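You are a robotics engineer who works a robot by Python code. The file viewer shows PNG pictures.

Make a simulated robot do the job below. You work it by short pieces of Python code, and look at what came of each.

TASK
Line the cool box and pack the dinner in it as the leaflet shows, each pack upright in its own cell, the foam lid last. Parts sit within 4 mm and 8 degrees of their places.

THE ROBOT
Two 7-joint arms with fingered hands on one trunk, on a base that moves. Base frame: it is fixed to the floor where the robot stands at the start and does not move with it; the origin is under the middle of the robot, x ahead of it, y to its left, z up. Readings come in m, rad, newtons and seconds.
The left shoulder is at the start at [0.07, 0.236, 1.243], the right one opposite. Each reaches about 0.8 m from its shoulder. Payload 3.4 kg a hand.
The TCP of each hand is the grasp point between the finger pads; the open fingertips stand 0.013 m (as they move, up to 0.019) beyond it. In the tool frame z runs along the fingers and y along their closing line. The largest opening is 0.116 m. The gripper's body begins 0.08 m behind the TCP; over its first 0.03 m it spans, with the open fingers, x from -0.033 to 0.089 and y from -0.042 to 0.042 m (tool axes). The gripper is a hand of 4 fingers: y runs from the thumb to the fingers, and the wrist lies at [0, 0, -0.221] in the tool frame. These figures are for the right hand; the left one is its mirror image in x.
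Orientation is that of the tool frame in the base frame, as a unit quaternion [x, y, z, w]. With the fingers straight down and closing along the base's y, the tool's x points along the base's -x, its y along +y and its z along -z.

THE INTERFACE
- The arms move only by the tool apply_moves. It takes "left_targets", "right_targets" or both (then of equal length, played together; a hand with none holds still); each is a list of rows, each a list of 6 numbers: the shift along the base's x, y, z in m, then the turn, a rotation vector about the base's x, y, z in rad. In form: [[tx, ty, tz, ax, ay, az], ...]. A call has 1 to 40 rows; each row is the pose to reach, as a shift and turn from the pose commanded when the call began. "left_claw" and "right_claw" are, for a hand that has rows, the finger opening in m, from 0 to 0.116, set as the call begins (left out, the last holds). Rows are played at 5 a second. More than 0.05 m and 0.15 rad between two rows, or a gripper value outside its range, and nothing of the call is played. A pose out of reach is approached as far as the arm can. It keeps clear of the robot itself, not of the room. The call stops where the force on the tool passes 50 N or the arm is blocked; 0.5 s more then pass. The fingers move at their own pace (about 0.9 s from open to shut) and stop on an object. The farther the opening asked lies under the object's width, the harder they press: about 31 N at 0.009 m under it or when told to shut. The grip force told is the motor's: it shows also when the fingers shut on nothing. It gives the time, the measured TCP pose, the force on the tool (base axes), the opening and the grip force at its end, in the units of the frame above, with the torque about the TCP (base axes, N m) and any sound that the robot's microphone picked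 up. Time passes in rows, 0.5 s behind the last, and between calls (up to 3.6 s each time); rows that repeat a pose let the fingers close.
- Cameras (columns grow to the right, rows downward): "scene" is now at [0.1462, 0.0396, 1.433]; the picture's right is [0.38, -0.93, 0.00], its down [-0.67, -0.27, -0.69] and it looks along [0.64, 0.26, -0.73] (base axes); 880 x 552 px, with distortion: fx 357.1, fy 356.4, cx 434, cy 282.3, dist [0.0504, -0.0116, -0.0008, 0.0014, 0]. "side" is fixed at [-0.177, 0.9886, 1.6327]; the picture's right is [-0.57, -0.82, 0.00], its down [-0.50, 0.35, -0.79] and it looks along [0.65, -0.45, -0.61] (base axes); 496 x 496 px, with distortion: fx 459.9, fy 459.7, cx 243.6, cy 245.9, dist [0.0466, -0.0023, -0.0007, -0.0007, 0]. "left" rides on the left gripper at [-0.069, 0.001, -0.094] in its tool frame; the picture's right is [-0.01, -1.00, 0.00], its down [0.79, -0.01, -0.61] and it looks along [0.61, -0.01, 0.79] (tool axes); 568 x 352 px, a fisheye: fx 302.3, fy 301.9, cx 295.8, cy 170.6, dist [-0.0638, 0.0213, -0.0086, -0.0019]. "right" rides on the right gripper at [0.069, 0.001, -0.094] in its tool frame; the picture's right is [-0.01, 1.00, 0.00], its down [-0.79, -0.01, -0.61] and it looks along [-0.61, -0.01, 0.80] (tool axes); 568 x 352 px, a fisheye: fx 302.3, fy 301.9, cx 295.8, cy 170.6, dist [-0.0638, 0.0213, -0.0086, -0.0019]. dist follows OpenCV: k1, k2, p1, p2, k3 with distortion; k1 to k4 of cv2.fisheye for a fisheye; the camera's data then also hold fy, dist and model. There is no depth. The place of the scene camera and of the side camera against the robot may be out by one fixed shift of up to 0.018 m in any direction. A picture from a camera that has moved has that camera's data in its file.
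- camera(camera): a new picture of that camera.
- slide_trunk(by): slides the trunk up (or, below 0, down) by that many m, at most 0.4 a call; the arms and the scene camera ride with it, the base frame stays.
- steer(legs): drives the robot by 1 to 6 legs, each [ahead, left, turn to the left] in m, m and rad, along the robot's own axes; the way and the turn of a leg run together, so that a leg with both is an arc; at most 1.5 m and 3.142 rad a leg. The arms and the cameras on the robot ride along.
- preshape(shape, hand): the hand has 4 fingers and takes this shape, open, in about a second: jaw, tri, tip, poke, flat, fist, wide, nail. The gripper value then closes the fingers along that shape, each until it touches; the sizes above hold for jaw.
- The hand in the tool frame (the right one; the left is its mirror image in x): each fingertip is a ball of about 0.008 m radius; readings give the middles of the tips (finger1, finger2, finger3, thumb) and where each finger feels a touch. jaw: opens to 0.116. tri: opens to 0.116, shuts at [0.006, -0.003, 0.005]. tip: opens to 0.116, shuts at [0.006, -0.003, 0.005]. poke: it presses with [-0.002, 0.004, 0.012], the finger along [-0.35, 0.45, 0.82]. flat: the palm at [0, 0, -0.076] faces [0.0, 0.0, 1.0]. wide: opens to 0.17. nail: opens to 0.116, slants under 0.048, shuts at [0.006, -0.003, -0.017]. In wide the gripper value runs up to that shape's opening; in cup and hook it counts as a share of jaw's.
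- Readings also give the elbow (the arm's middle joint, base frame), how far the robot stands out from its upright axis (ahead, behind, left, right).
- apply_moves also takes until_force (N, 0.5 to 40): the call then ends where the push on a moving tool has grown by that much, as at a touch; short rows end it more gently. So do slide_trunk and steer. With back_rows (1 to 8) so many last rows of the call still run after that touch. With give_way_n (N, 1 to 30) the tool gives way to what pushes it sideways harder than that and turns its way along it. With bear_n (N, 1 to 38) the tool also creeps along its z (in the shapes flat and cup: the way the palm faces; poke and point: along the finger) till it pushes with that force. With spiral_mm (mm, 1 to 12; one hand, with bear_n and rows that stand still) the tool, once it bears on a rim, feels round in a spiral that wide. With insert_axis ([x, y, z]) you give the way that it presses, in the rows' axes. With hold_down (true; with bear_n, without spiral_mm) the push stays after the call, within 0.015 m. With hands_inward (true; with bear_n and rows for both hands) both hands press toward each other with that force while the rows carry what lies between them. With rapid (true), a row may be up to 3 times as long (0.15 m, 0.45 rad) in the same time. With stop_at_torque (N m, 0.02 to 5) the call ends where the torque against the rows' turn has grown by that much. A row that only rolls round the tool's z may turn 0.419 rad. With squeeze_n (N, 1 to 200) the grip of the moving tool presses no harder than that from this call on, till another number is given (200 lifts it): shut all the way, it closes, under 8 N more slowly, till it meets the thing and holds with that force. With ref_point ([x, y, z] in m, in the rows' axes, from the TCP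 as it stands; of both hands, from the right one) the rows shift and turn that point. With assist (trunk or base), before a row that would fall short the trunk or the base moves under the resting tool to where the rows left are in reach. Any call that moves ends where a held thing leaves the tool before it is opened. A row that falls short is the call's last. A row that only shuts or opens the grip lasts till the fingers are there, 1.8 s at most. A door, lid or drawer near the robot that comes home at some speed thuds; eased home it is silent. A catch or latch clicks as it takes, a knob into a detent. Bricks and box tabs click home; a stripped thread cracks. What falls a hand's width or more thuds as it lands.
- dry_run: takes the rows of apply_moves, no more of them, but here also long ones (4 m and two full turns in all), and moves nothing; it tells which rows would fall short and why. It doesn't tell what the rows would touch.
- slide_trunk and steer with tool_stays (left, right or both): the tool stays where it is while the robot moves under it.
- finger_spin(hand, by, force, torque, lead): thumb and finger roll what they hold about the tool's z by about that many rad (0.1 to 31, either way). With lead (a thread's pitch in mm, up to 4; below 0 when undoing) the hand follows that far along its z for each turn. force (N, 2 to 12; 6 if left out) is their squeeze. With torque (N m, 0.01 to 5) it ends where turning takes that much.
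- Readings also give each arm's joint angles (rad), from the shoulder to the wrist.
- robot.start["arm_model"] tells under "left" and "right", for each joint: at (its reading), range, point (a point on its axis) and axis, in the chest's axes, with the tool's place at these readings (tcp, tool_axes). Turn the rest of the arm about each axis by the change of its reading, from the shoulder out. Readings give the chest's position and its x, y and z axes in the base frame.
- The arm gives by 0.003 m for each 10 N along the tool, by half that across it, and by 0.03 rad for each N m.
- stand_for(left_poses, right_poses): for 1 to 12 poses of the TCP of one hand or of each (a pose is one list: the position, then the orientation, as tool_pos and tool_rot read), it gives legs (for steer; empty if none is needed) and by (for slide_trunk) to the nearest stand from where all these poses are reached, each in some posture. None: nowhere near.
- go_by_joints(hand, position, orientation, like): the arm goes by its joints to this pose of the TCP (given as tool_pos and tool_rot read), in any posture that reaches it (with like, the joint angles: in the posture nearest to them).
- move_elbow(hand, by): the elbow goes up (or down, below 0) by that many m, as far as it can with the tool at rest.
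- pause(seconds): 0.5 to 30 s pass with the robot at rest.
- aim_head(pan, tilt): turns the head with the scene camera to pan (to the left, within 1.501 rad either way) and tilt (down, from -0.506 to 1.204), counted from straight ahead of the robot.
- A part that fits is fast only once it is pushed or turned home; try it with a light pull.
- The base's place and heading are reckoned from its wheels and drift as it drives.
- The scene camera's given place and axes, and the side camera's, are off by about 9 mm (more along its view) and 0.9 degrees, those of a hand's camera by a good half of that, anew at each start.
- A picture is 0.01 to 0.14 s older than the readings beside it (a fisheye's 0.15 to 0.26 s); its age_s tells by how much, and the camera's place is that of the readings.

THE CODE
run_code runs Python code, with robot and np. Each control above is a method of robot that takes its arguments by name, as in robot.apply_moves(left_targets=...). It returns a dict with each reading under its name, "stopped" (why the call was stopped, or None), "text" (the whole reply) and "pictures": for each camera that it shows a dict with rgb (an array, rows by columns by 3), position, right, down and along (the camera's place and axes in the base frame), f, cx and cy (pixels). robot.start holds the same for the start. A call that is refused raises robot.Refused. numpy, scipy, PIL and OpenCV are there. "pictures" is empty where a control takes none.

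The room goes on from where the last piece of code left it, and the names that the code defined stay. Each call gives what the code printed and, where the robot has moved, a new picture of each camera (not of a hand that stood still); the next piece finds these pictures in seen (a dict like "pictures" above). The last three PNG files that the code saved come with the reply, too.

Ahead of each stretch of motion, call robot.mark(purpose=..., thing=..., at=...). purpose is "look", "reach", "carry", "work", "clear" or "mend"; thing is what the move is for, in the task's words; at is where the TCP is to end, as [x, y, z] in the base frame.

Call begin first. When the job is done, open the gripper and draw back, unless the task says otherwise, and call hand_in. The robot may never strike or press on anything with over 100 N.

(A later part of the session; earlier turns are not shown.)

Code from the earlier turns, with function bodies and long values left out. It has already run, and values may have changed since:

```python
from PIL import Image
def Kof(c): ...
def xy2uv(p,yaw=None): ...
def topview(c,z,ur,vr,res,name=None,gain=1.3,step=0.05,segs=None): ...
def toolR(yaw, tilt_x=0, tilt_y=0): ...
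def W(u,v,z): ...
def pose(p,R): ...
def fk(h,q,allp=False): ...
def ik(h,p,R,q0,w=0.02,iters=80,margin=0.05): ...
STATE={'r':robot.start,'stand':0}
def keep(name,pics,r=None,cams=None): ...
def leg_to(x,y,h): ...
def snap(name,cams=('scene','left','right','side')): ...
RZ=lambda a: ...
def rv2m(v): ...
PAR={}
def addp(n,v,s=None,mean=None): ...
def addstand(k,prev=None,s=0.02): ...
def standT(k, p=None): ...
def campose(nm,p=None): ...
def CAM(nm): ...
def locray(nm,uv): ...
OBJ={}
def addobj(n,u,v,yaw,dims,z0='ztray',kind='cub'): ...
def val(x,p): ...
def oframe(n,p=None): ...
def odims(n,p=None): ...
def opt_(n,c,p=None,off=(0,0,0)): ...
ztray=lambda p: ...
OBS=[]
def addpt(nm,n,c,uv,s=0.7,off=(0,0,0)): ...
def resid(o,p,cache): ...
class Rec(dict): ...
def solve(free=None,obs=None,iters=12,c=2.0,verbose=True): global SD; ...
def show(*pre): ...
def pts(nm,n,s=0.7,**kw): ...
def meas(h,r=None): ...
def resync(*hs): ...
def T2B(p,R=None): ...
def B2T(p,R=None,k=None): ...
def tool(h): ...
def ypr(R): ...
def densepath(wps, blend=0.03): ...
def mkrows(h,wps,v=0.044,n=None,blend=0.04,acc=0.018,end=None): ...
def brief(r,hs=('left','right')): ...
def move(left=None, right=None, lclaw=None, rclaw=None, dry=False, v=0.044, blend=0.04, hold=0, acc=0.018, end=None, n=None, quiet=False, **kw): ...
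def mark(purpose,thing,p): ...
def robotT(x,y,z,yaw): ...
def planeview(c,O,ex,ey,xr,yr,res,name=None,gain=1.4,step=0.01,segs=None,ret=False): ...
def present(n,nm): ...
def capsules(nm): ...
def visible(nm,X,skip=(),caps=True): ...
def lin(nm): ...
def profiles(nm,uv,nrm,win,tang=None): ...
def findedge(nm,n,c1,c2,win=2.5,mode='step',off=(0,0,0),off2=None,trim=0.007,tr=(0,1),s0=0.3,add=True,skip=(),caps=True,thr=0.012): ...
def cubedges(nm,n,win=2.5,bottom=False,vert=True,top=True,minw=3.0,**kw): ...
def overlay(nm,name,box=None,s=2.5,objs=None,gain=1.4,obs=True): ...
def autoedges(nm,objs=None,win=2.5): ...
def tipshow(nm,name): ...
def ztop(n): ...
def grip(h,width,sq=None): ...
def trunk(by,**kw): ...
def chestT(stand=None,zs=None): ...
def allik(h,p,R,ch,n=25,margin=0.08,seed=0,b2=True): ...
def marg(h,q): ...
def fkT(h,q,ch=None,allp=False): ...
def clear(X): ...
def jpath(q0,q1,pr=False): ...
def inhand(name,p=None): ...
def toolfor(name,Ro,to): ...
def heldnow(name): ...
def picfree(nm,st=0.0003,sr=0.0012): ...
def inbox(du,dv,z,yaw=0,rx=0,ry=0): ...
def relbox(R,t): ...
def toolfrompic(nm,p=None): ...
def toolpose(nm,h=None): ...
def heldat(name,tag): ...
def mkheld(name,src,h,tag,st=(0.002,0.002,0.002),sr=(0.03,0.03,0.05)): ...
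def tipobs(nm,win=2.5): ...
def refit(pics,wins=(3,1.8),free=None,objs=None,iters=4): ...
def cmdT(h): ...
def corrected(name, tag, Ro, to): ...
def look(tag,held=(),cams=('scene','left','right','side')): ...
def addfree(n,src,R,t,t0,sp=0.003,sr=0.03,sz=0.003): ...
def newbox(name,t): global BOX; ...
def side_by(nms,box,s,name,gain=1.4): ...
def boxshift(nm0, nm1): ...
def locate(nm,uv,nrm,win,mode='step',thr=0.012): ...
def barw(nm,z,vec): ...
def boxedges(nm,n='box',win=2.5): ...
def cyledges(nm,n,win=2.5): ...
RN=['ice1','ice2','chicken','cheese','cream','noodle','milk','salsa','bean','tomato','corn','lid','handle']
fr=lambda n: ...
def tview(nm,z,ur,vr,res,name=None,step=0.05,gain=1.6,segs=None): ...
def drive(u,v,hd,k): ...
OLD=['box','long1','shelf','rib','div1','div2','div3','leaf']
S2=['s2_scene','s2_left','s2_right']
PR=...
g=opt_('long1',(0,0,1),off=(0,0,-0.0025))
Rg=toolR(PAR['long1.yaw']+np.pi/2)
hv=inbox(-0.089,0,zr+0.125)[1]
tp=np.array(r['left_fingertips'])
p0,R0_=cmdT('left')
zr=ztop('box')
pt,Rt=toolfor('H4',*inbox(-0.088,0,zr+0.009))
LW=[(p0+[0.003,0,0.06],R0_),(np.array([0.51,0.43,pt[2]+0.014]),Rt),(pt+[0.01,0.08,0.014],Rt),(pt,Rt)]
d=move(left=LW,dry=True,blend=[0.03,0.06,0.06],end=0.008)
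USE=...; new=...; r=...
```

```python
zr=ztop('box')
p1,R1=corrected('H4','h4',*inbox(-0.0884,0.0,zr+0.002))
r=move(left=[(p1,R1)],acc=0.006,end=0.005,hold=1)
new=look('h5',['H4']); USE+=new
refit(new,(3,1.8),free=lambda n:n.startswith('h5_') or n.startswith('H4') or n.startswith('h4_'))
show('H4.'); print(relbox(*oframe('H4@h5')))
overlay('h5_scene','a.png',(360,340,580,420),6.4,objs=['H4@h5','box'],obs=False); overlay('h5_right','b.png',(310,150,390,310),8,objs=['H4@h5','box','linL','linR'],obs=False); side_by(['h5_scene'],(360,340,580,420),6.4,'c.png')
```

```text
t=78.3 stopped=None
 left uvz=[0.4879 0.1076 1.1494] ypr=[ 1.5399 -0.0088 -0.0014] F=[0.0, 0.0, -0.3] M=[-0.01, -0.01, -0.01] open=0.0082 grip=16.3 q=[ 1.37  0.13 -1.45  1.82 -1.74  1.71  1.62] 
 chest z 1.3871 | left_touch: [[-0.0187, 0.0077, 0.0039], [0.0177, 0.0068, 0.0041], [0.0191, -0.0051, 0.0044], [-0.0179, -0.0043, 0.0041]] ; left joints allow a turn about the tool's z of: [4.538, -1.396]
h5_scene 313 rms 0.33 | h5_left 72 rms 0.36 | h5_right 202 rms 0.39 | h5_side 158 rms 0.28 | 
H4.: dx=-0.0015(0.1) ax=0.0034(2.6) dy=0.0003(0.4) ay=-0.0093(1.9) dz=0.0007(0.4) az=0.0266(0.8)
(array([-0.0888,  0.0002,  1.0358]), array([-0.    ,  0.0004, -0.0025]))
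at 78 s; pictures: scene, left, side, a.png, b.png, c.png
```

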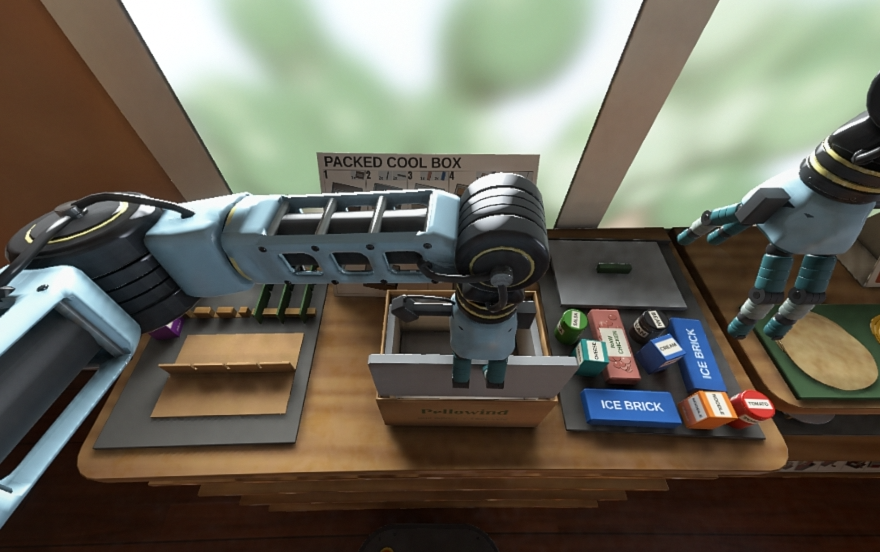

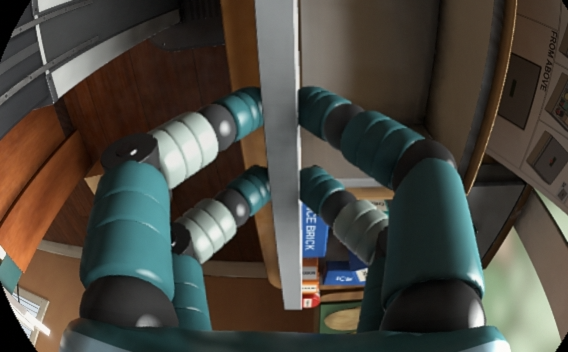

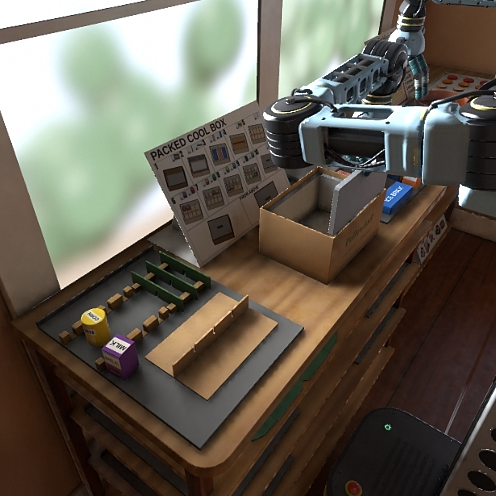

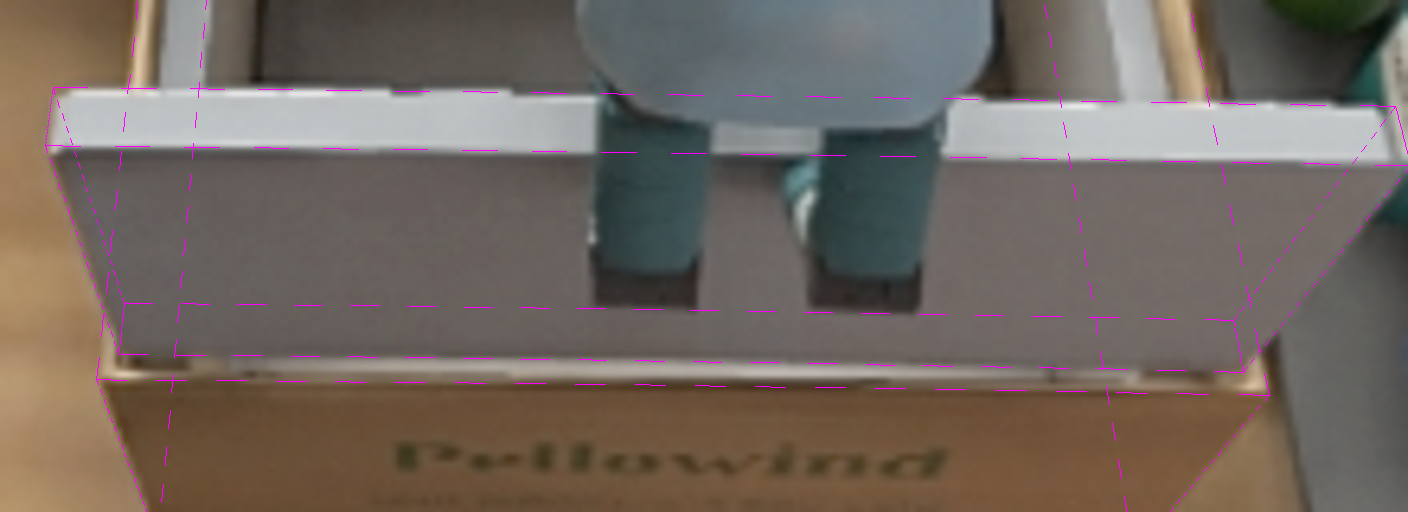

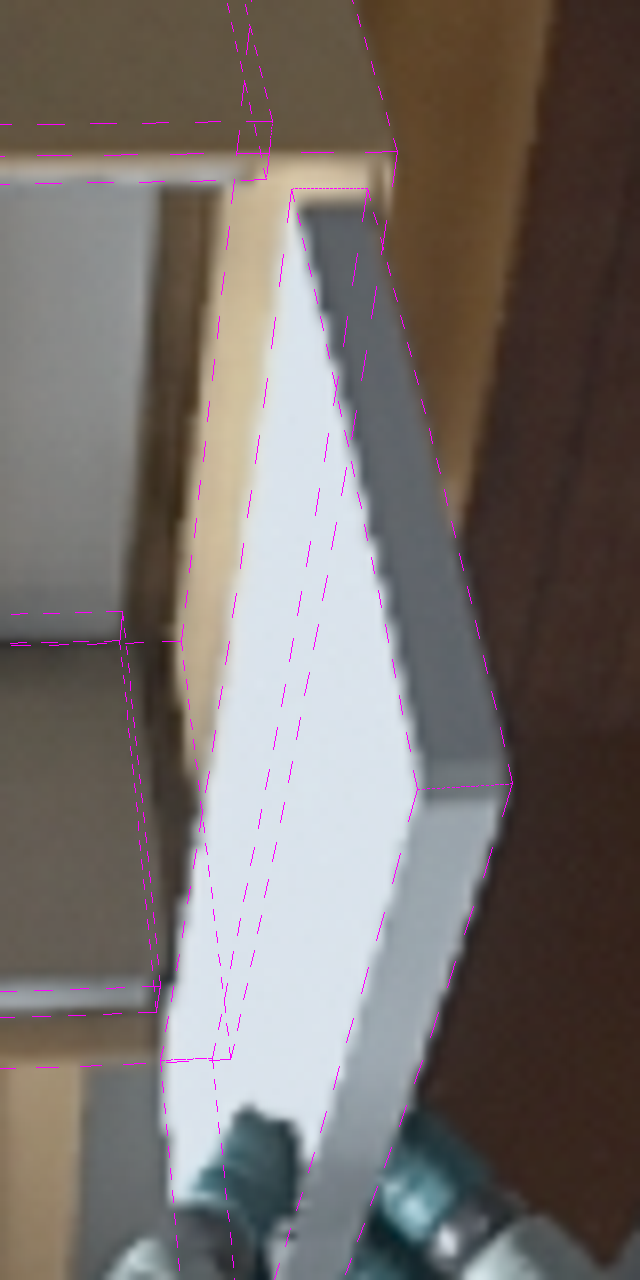

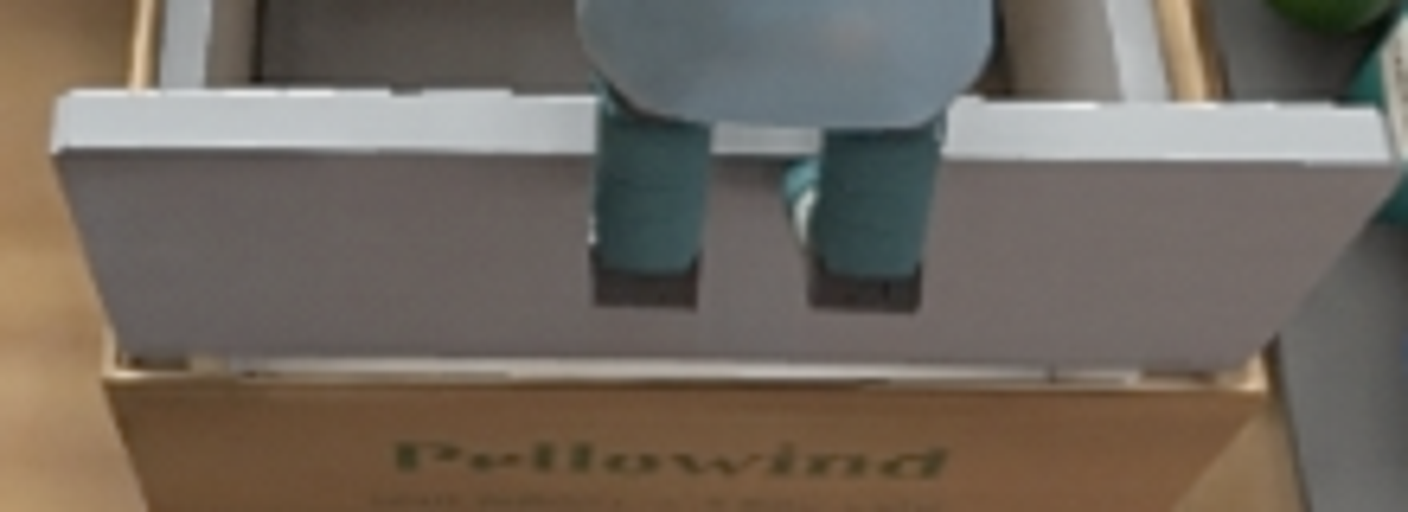

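```python
ptool=toolfrompic('h5_left')[0]; zb=oframe('H4@h5')[1][2]; dz=ptool[2]-(zr+0.0165); print(ptool,dz)
p1,R1=corrected('H4','h5',*inbox(-0.0881,0.0,zb-0.004)); p15,R15=corrected('H4','h5',*inbox(-0.0888,0.0,zb-0.014)); p2,R2=corrected('H4','h5',*inbox(-0.0889,0.0,zb-dz))
mark('carry','long foam liner',p2)
r=move(left=[(p1,R1),(p15,R15),(p2,R2)],v=0.02,acc=0.004,end=0.006,until_force=3,blend=0.002)
new=look('d4',['H4'])
refit(new,(3,1.8),free=lambda n:n.startswith('d4_'))
print(relbox(*oframe('H4@d4')))
overlay('d4_right','b.png',(190,130,400,330),5,objs=['H4@d4','box','linL','linR'],obs=False); overlay('d4_left','c.png',objs=['H4@d4','box','linR'],obs=False)
```

```text
[0.4877 0.1076 1.1493] 0.09912542080170184
t=82.9 stopped=None
 left uvz=[0.4894 0.1088 1.0509] ypr=[ 1.5399 -0.0088 -0.0014] F=[-0.5, -0.4, -0.9] M=[0.02, 0.03, 0.0] open=0.0071 grip=15.8 q=[ 1.23  0.13 -1.62  1.74 -1.91  1.53  1.58] 
 chest z 1.3871 | left_touch: [[-0.0187, 0.0083, 0.0046], [0.0177, 0.0076, 0.0035], [0.0189, -0.0052, 0.0038], [-0.0177, -0.0036, 0.0039]] ; left joints allow a turn about the tool's z of: [4.538, -1.745]
d4_scene 276 rms 0.32 | d4_left 43 rms 0.48 | d4_right 185 rms 0.42 | d4_side 146 rms 0.23 | 
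(array([-0.0883,  0.0004,  0.9378]), array([-0.0009, -0.    , -0.0017]))
at 83 s; pictures: scene, left, side, b.png, c.png
```

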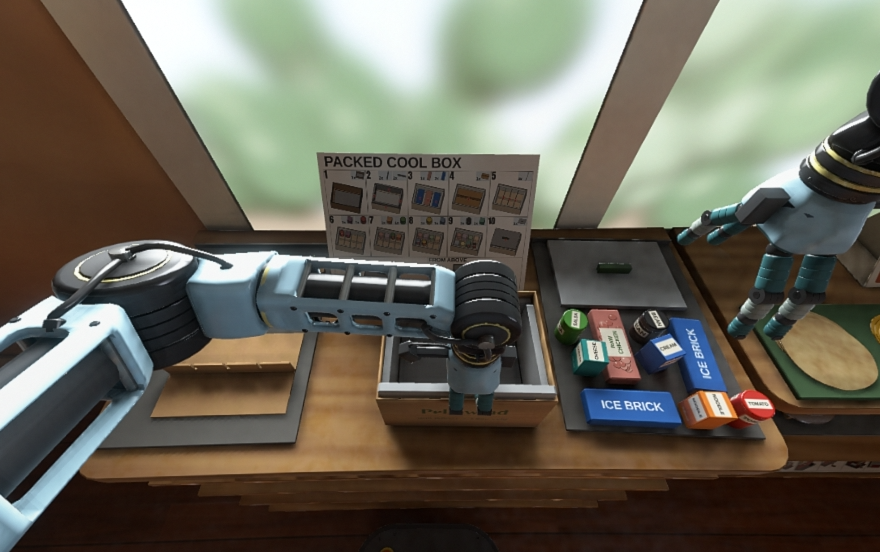

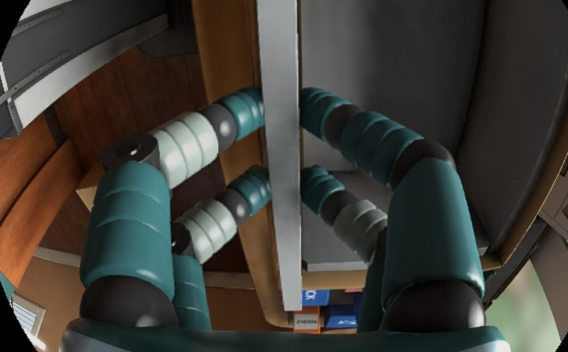

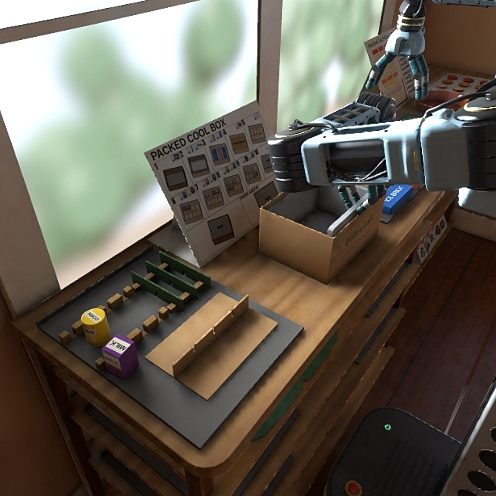

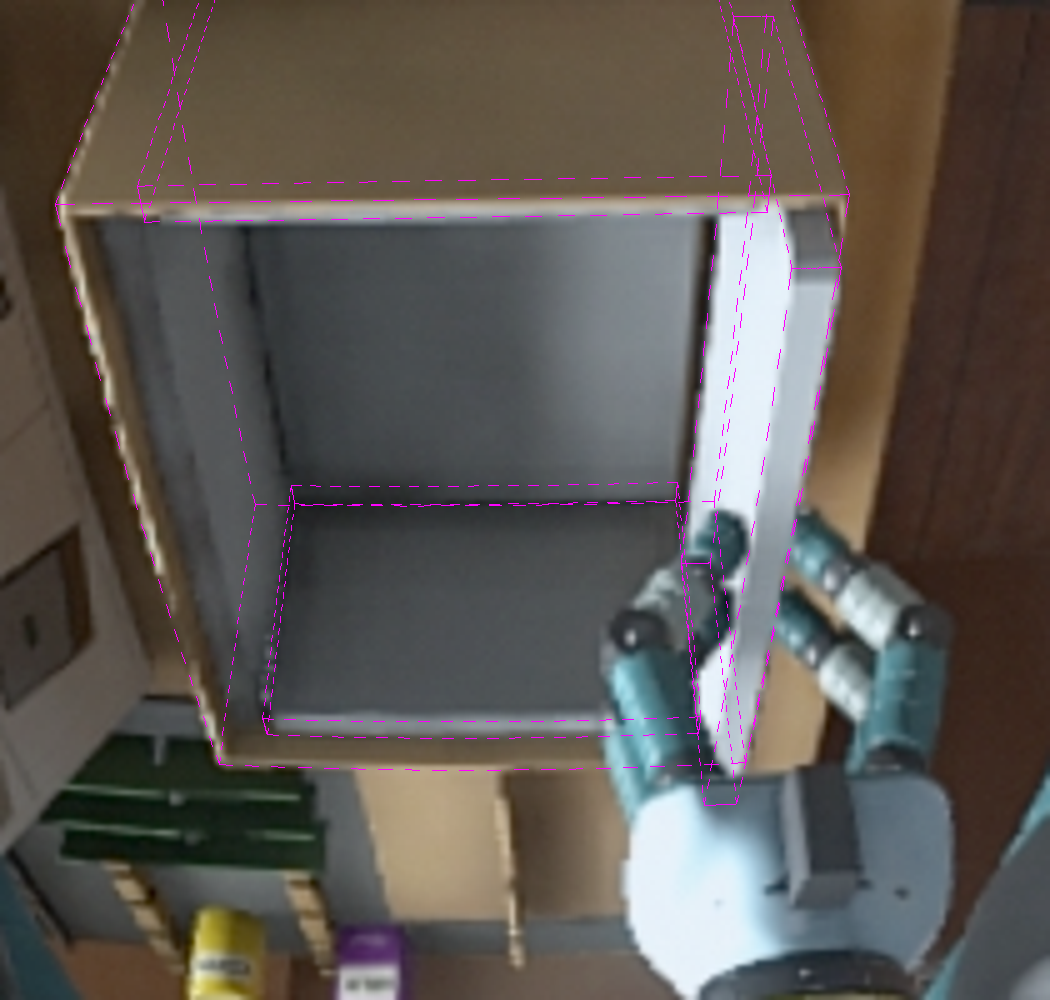

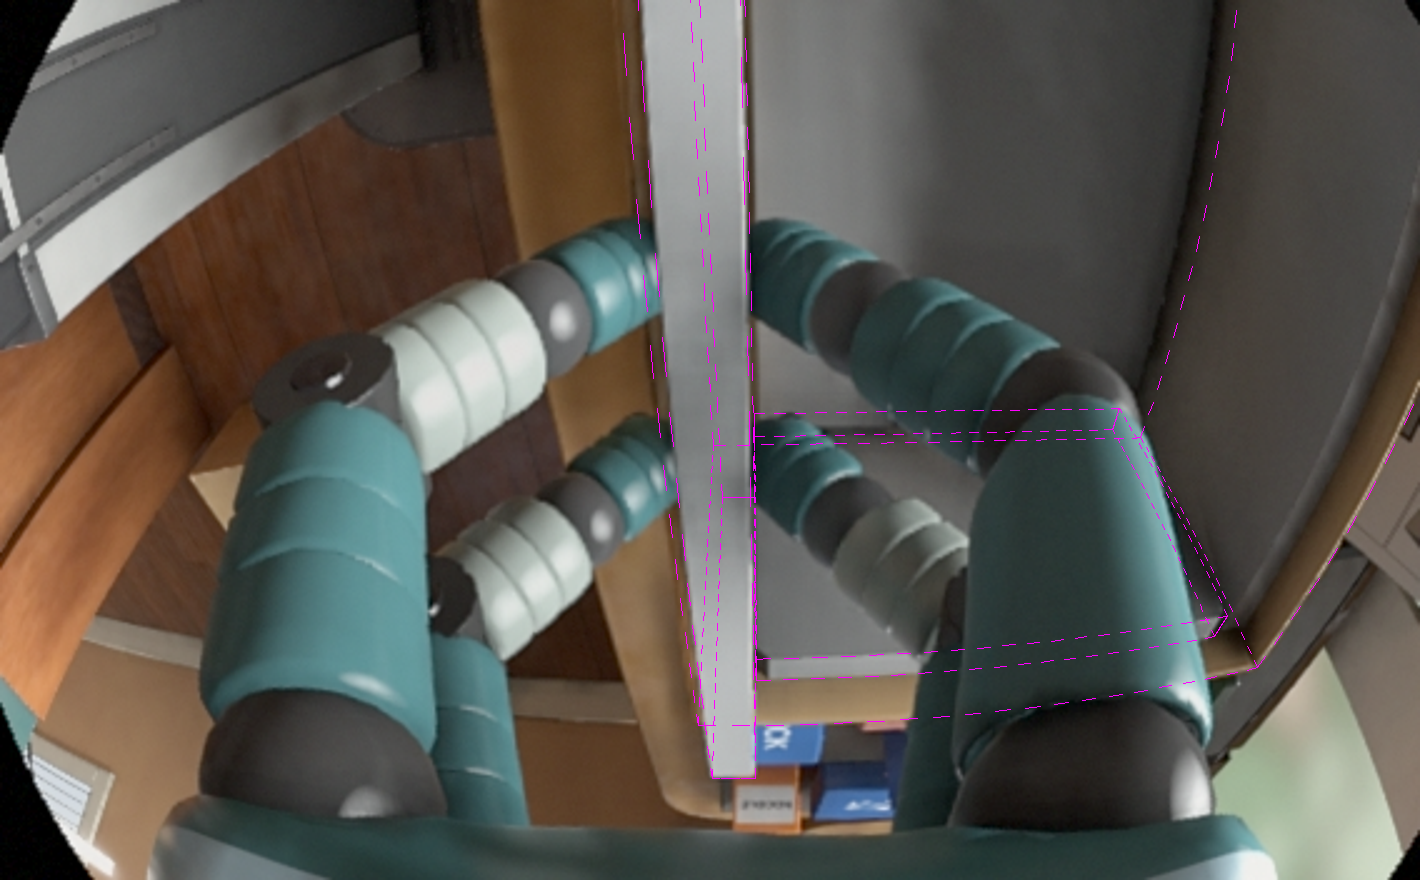

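```python
mark('clear','long foam liner',cmdT('left')[0])
r=grip('left',0.026)
new=look('r4')
addfree('linF','long1',*inbox(-0.0885,0,PAR['zt']+0.004),r['clock']); OBJ['linF']['noedge']=True
overlay('r4_right','b.png',(190,130,400,330),5,objs=['linF','box','linL','linR','linB'],obs=False)
def leafview(nm,xr,yr,res,name=None,**kw):
    R,t=oframe('leaf'); O=opt_('leaf',(0,1,1))
    return planeview(CAM(nm),O,-R[:,1],-R[:,2],xr,yr,res,name,**kw)
ims=[leafview(nm,(0.16,0.26),(0.03,0.135),0.00022,gain=1.5) for nm in['h1_left','s1_right','s0_scene','a1_scene','s2_scene','l1_scene']]
w,h=ims[0].size; o=Image.new('RGB',(3*w,2*h))
for i,im in enumerate(ims): o.paste(im,((i%3)*w,(i//3)*h))
o.save('a.png')
leafview('h1_left',(0.16,0.42),(0.03,0.30),0.00022,'c.png',gain=1.6,step=0.02)
```

```text
t=84.0 stopped=None
 left uvz=[0.4893 0.1088 1.0511] ypr=[ 1.5399 -0.0088 -0.0014] F=[-0.5, 0.7, -0.1] M=[0.03, -0.01, 0.0] open=0.0268 grip=0.0 q=[ 1.23  0.13 -1.62  1.74 -1.91  1.53  1.58] 
 chest z 1.3871 | left_mean force: [0.05, 0.08, -0.09] ; right_mean force: [0.09, 0.21, -0.1] ; left joints allow a turn about the tool's z of: [4.538, -1.745]
 tips [[-0.0187, 0.0217, 0.0039], [0.0184, 0.0215, 0.0047], [0.0187, -0.0212, 0.0046], [-0.0189, -0.0213, 0.005]]
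at 84 s; pictures: scene, left, side, b.png, a.png, c.png
```

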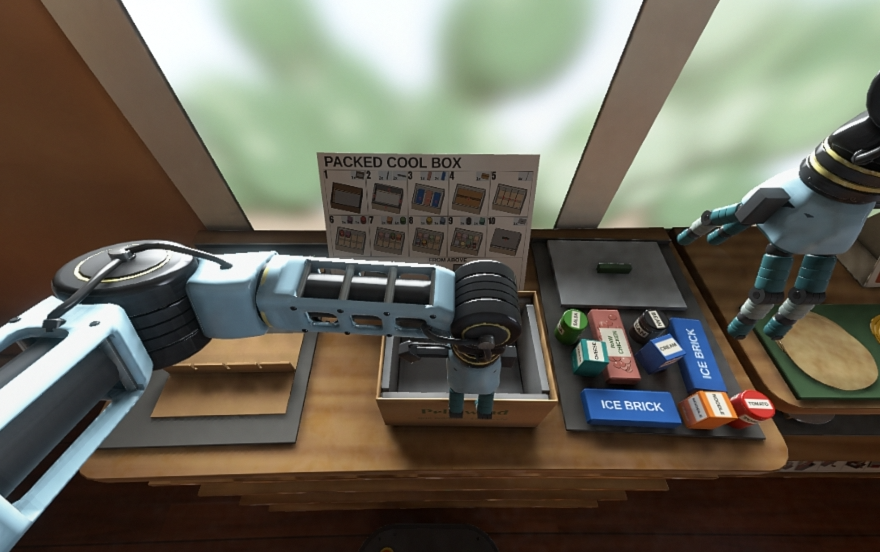

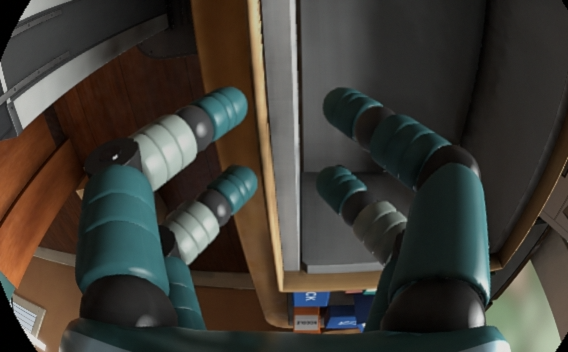

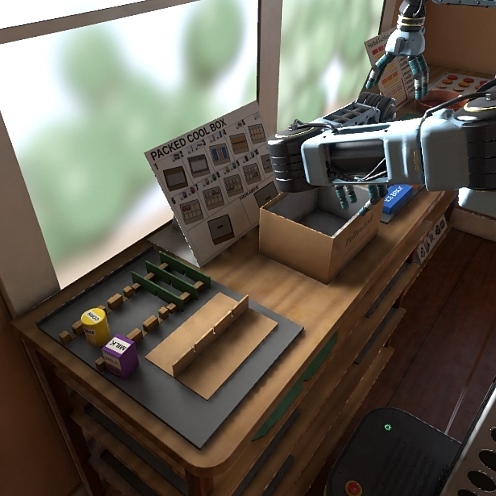

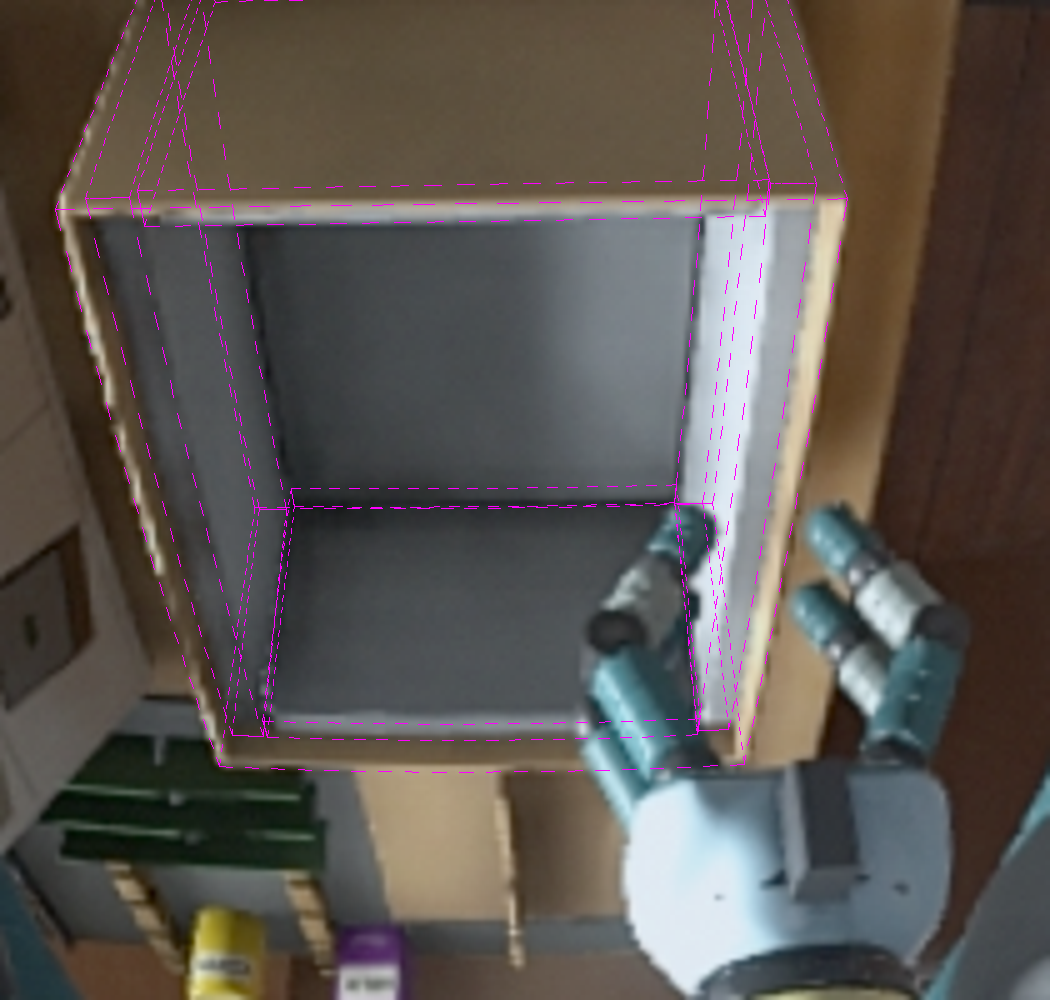

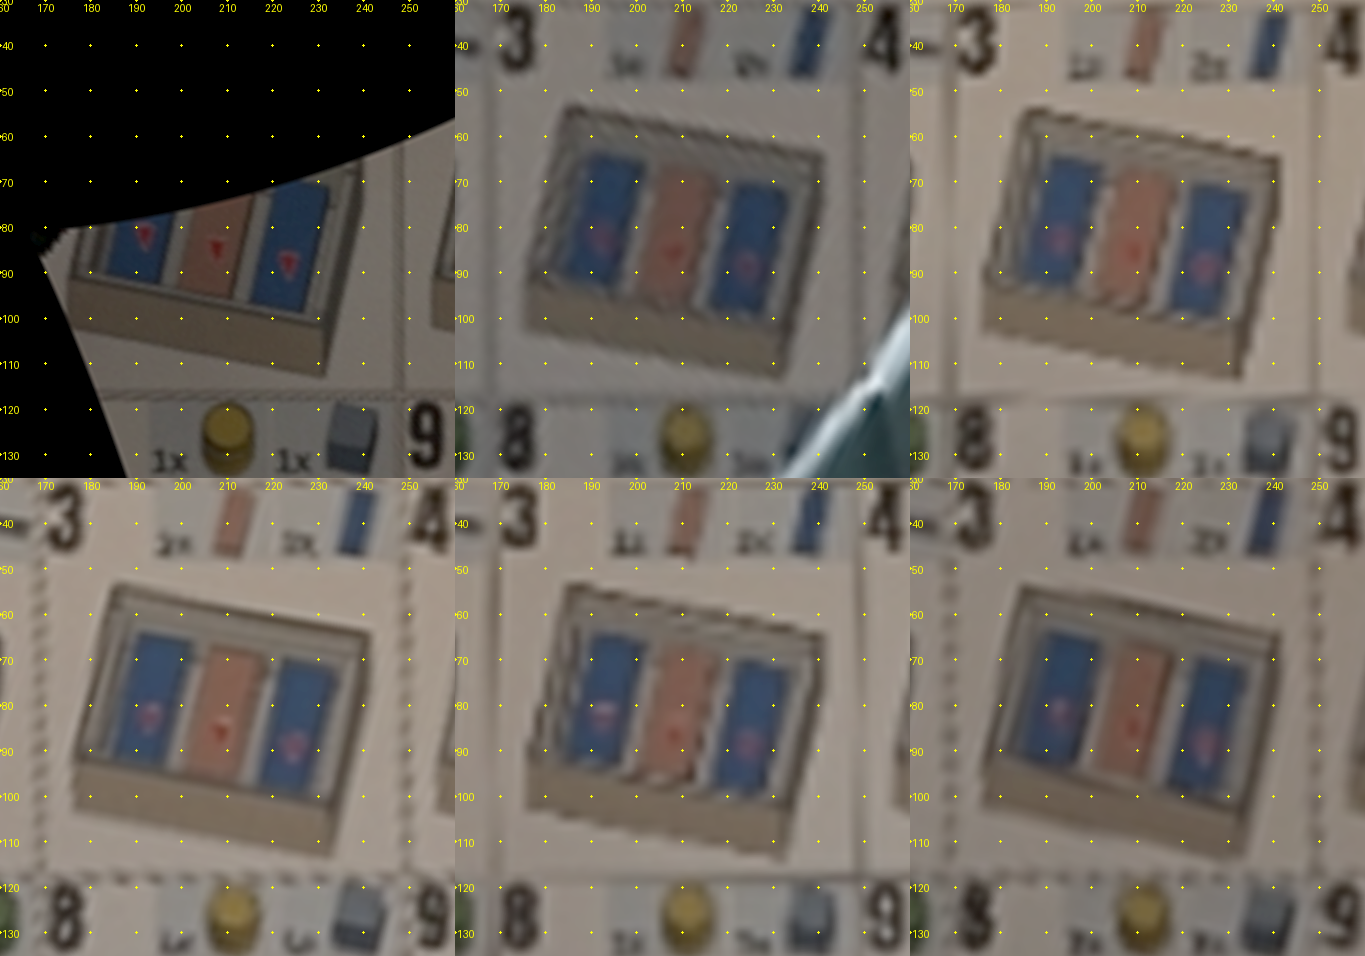

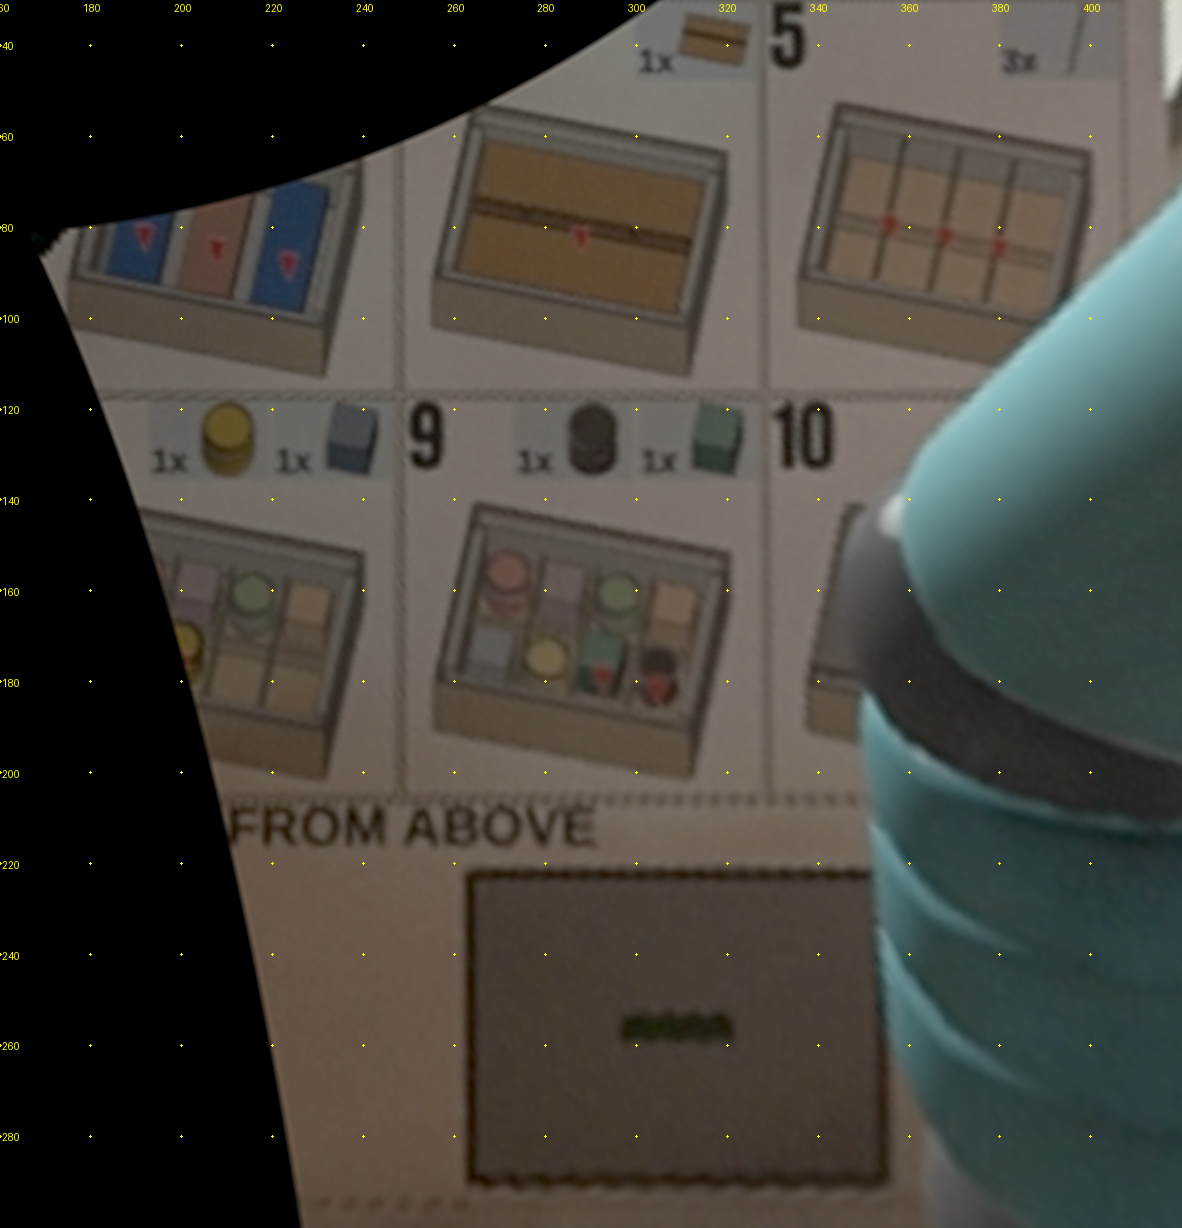

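```python
ims=[]
for nm,tg in[('l1_side','l1_left'),('l1_scene','l1_left'),('m1_scene','m1_left'),('h1_scene','h1_left')]:
    p,m=toolfrompic(tg); ims.append(planeview(CAM(nm),p,-m[:,0],m[:,2],(-0.07,0.12),(-0.19,0.02),0.0003,gain=1.6))
w,h=ims[0].size; o=Image.new('RGB',(2*w,2*h))
for i,im in enumerate(ims): o.paste(im,((i%2)*w,(i//2)*h))
o.save('a.png')
ims=[]
for nm,tg,xo in[('r4_right','r4_left',0.019),('d4_right','d4_left',0.019),('s2_scene','s2_right',-0.019),('h3_scene','h3_left',0.019)]:
    p,m=toolfrompic(tg); ims.append(planeview(CAM(nm),p+xo*m[:,0],m[:,1],m[:,2],(-0.09,0.09),(-0.15,0.03),0.00027,gain=1.6))
w,h=ims[0].size; o=Image.new('RGB',(2*w,2*h))
for i,im in enumerate(ims): o.paste(im,((i%2)*w,(i//2)*h))
o.save('b.png')
```

```text
at 84 s; pictures: a.png, b.png
```

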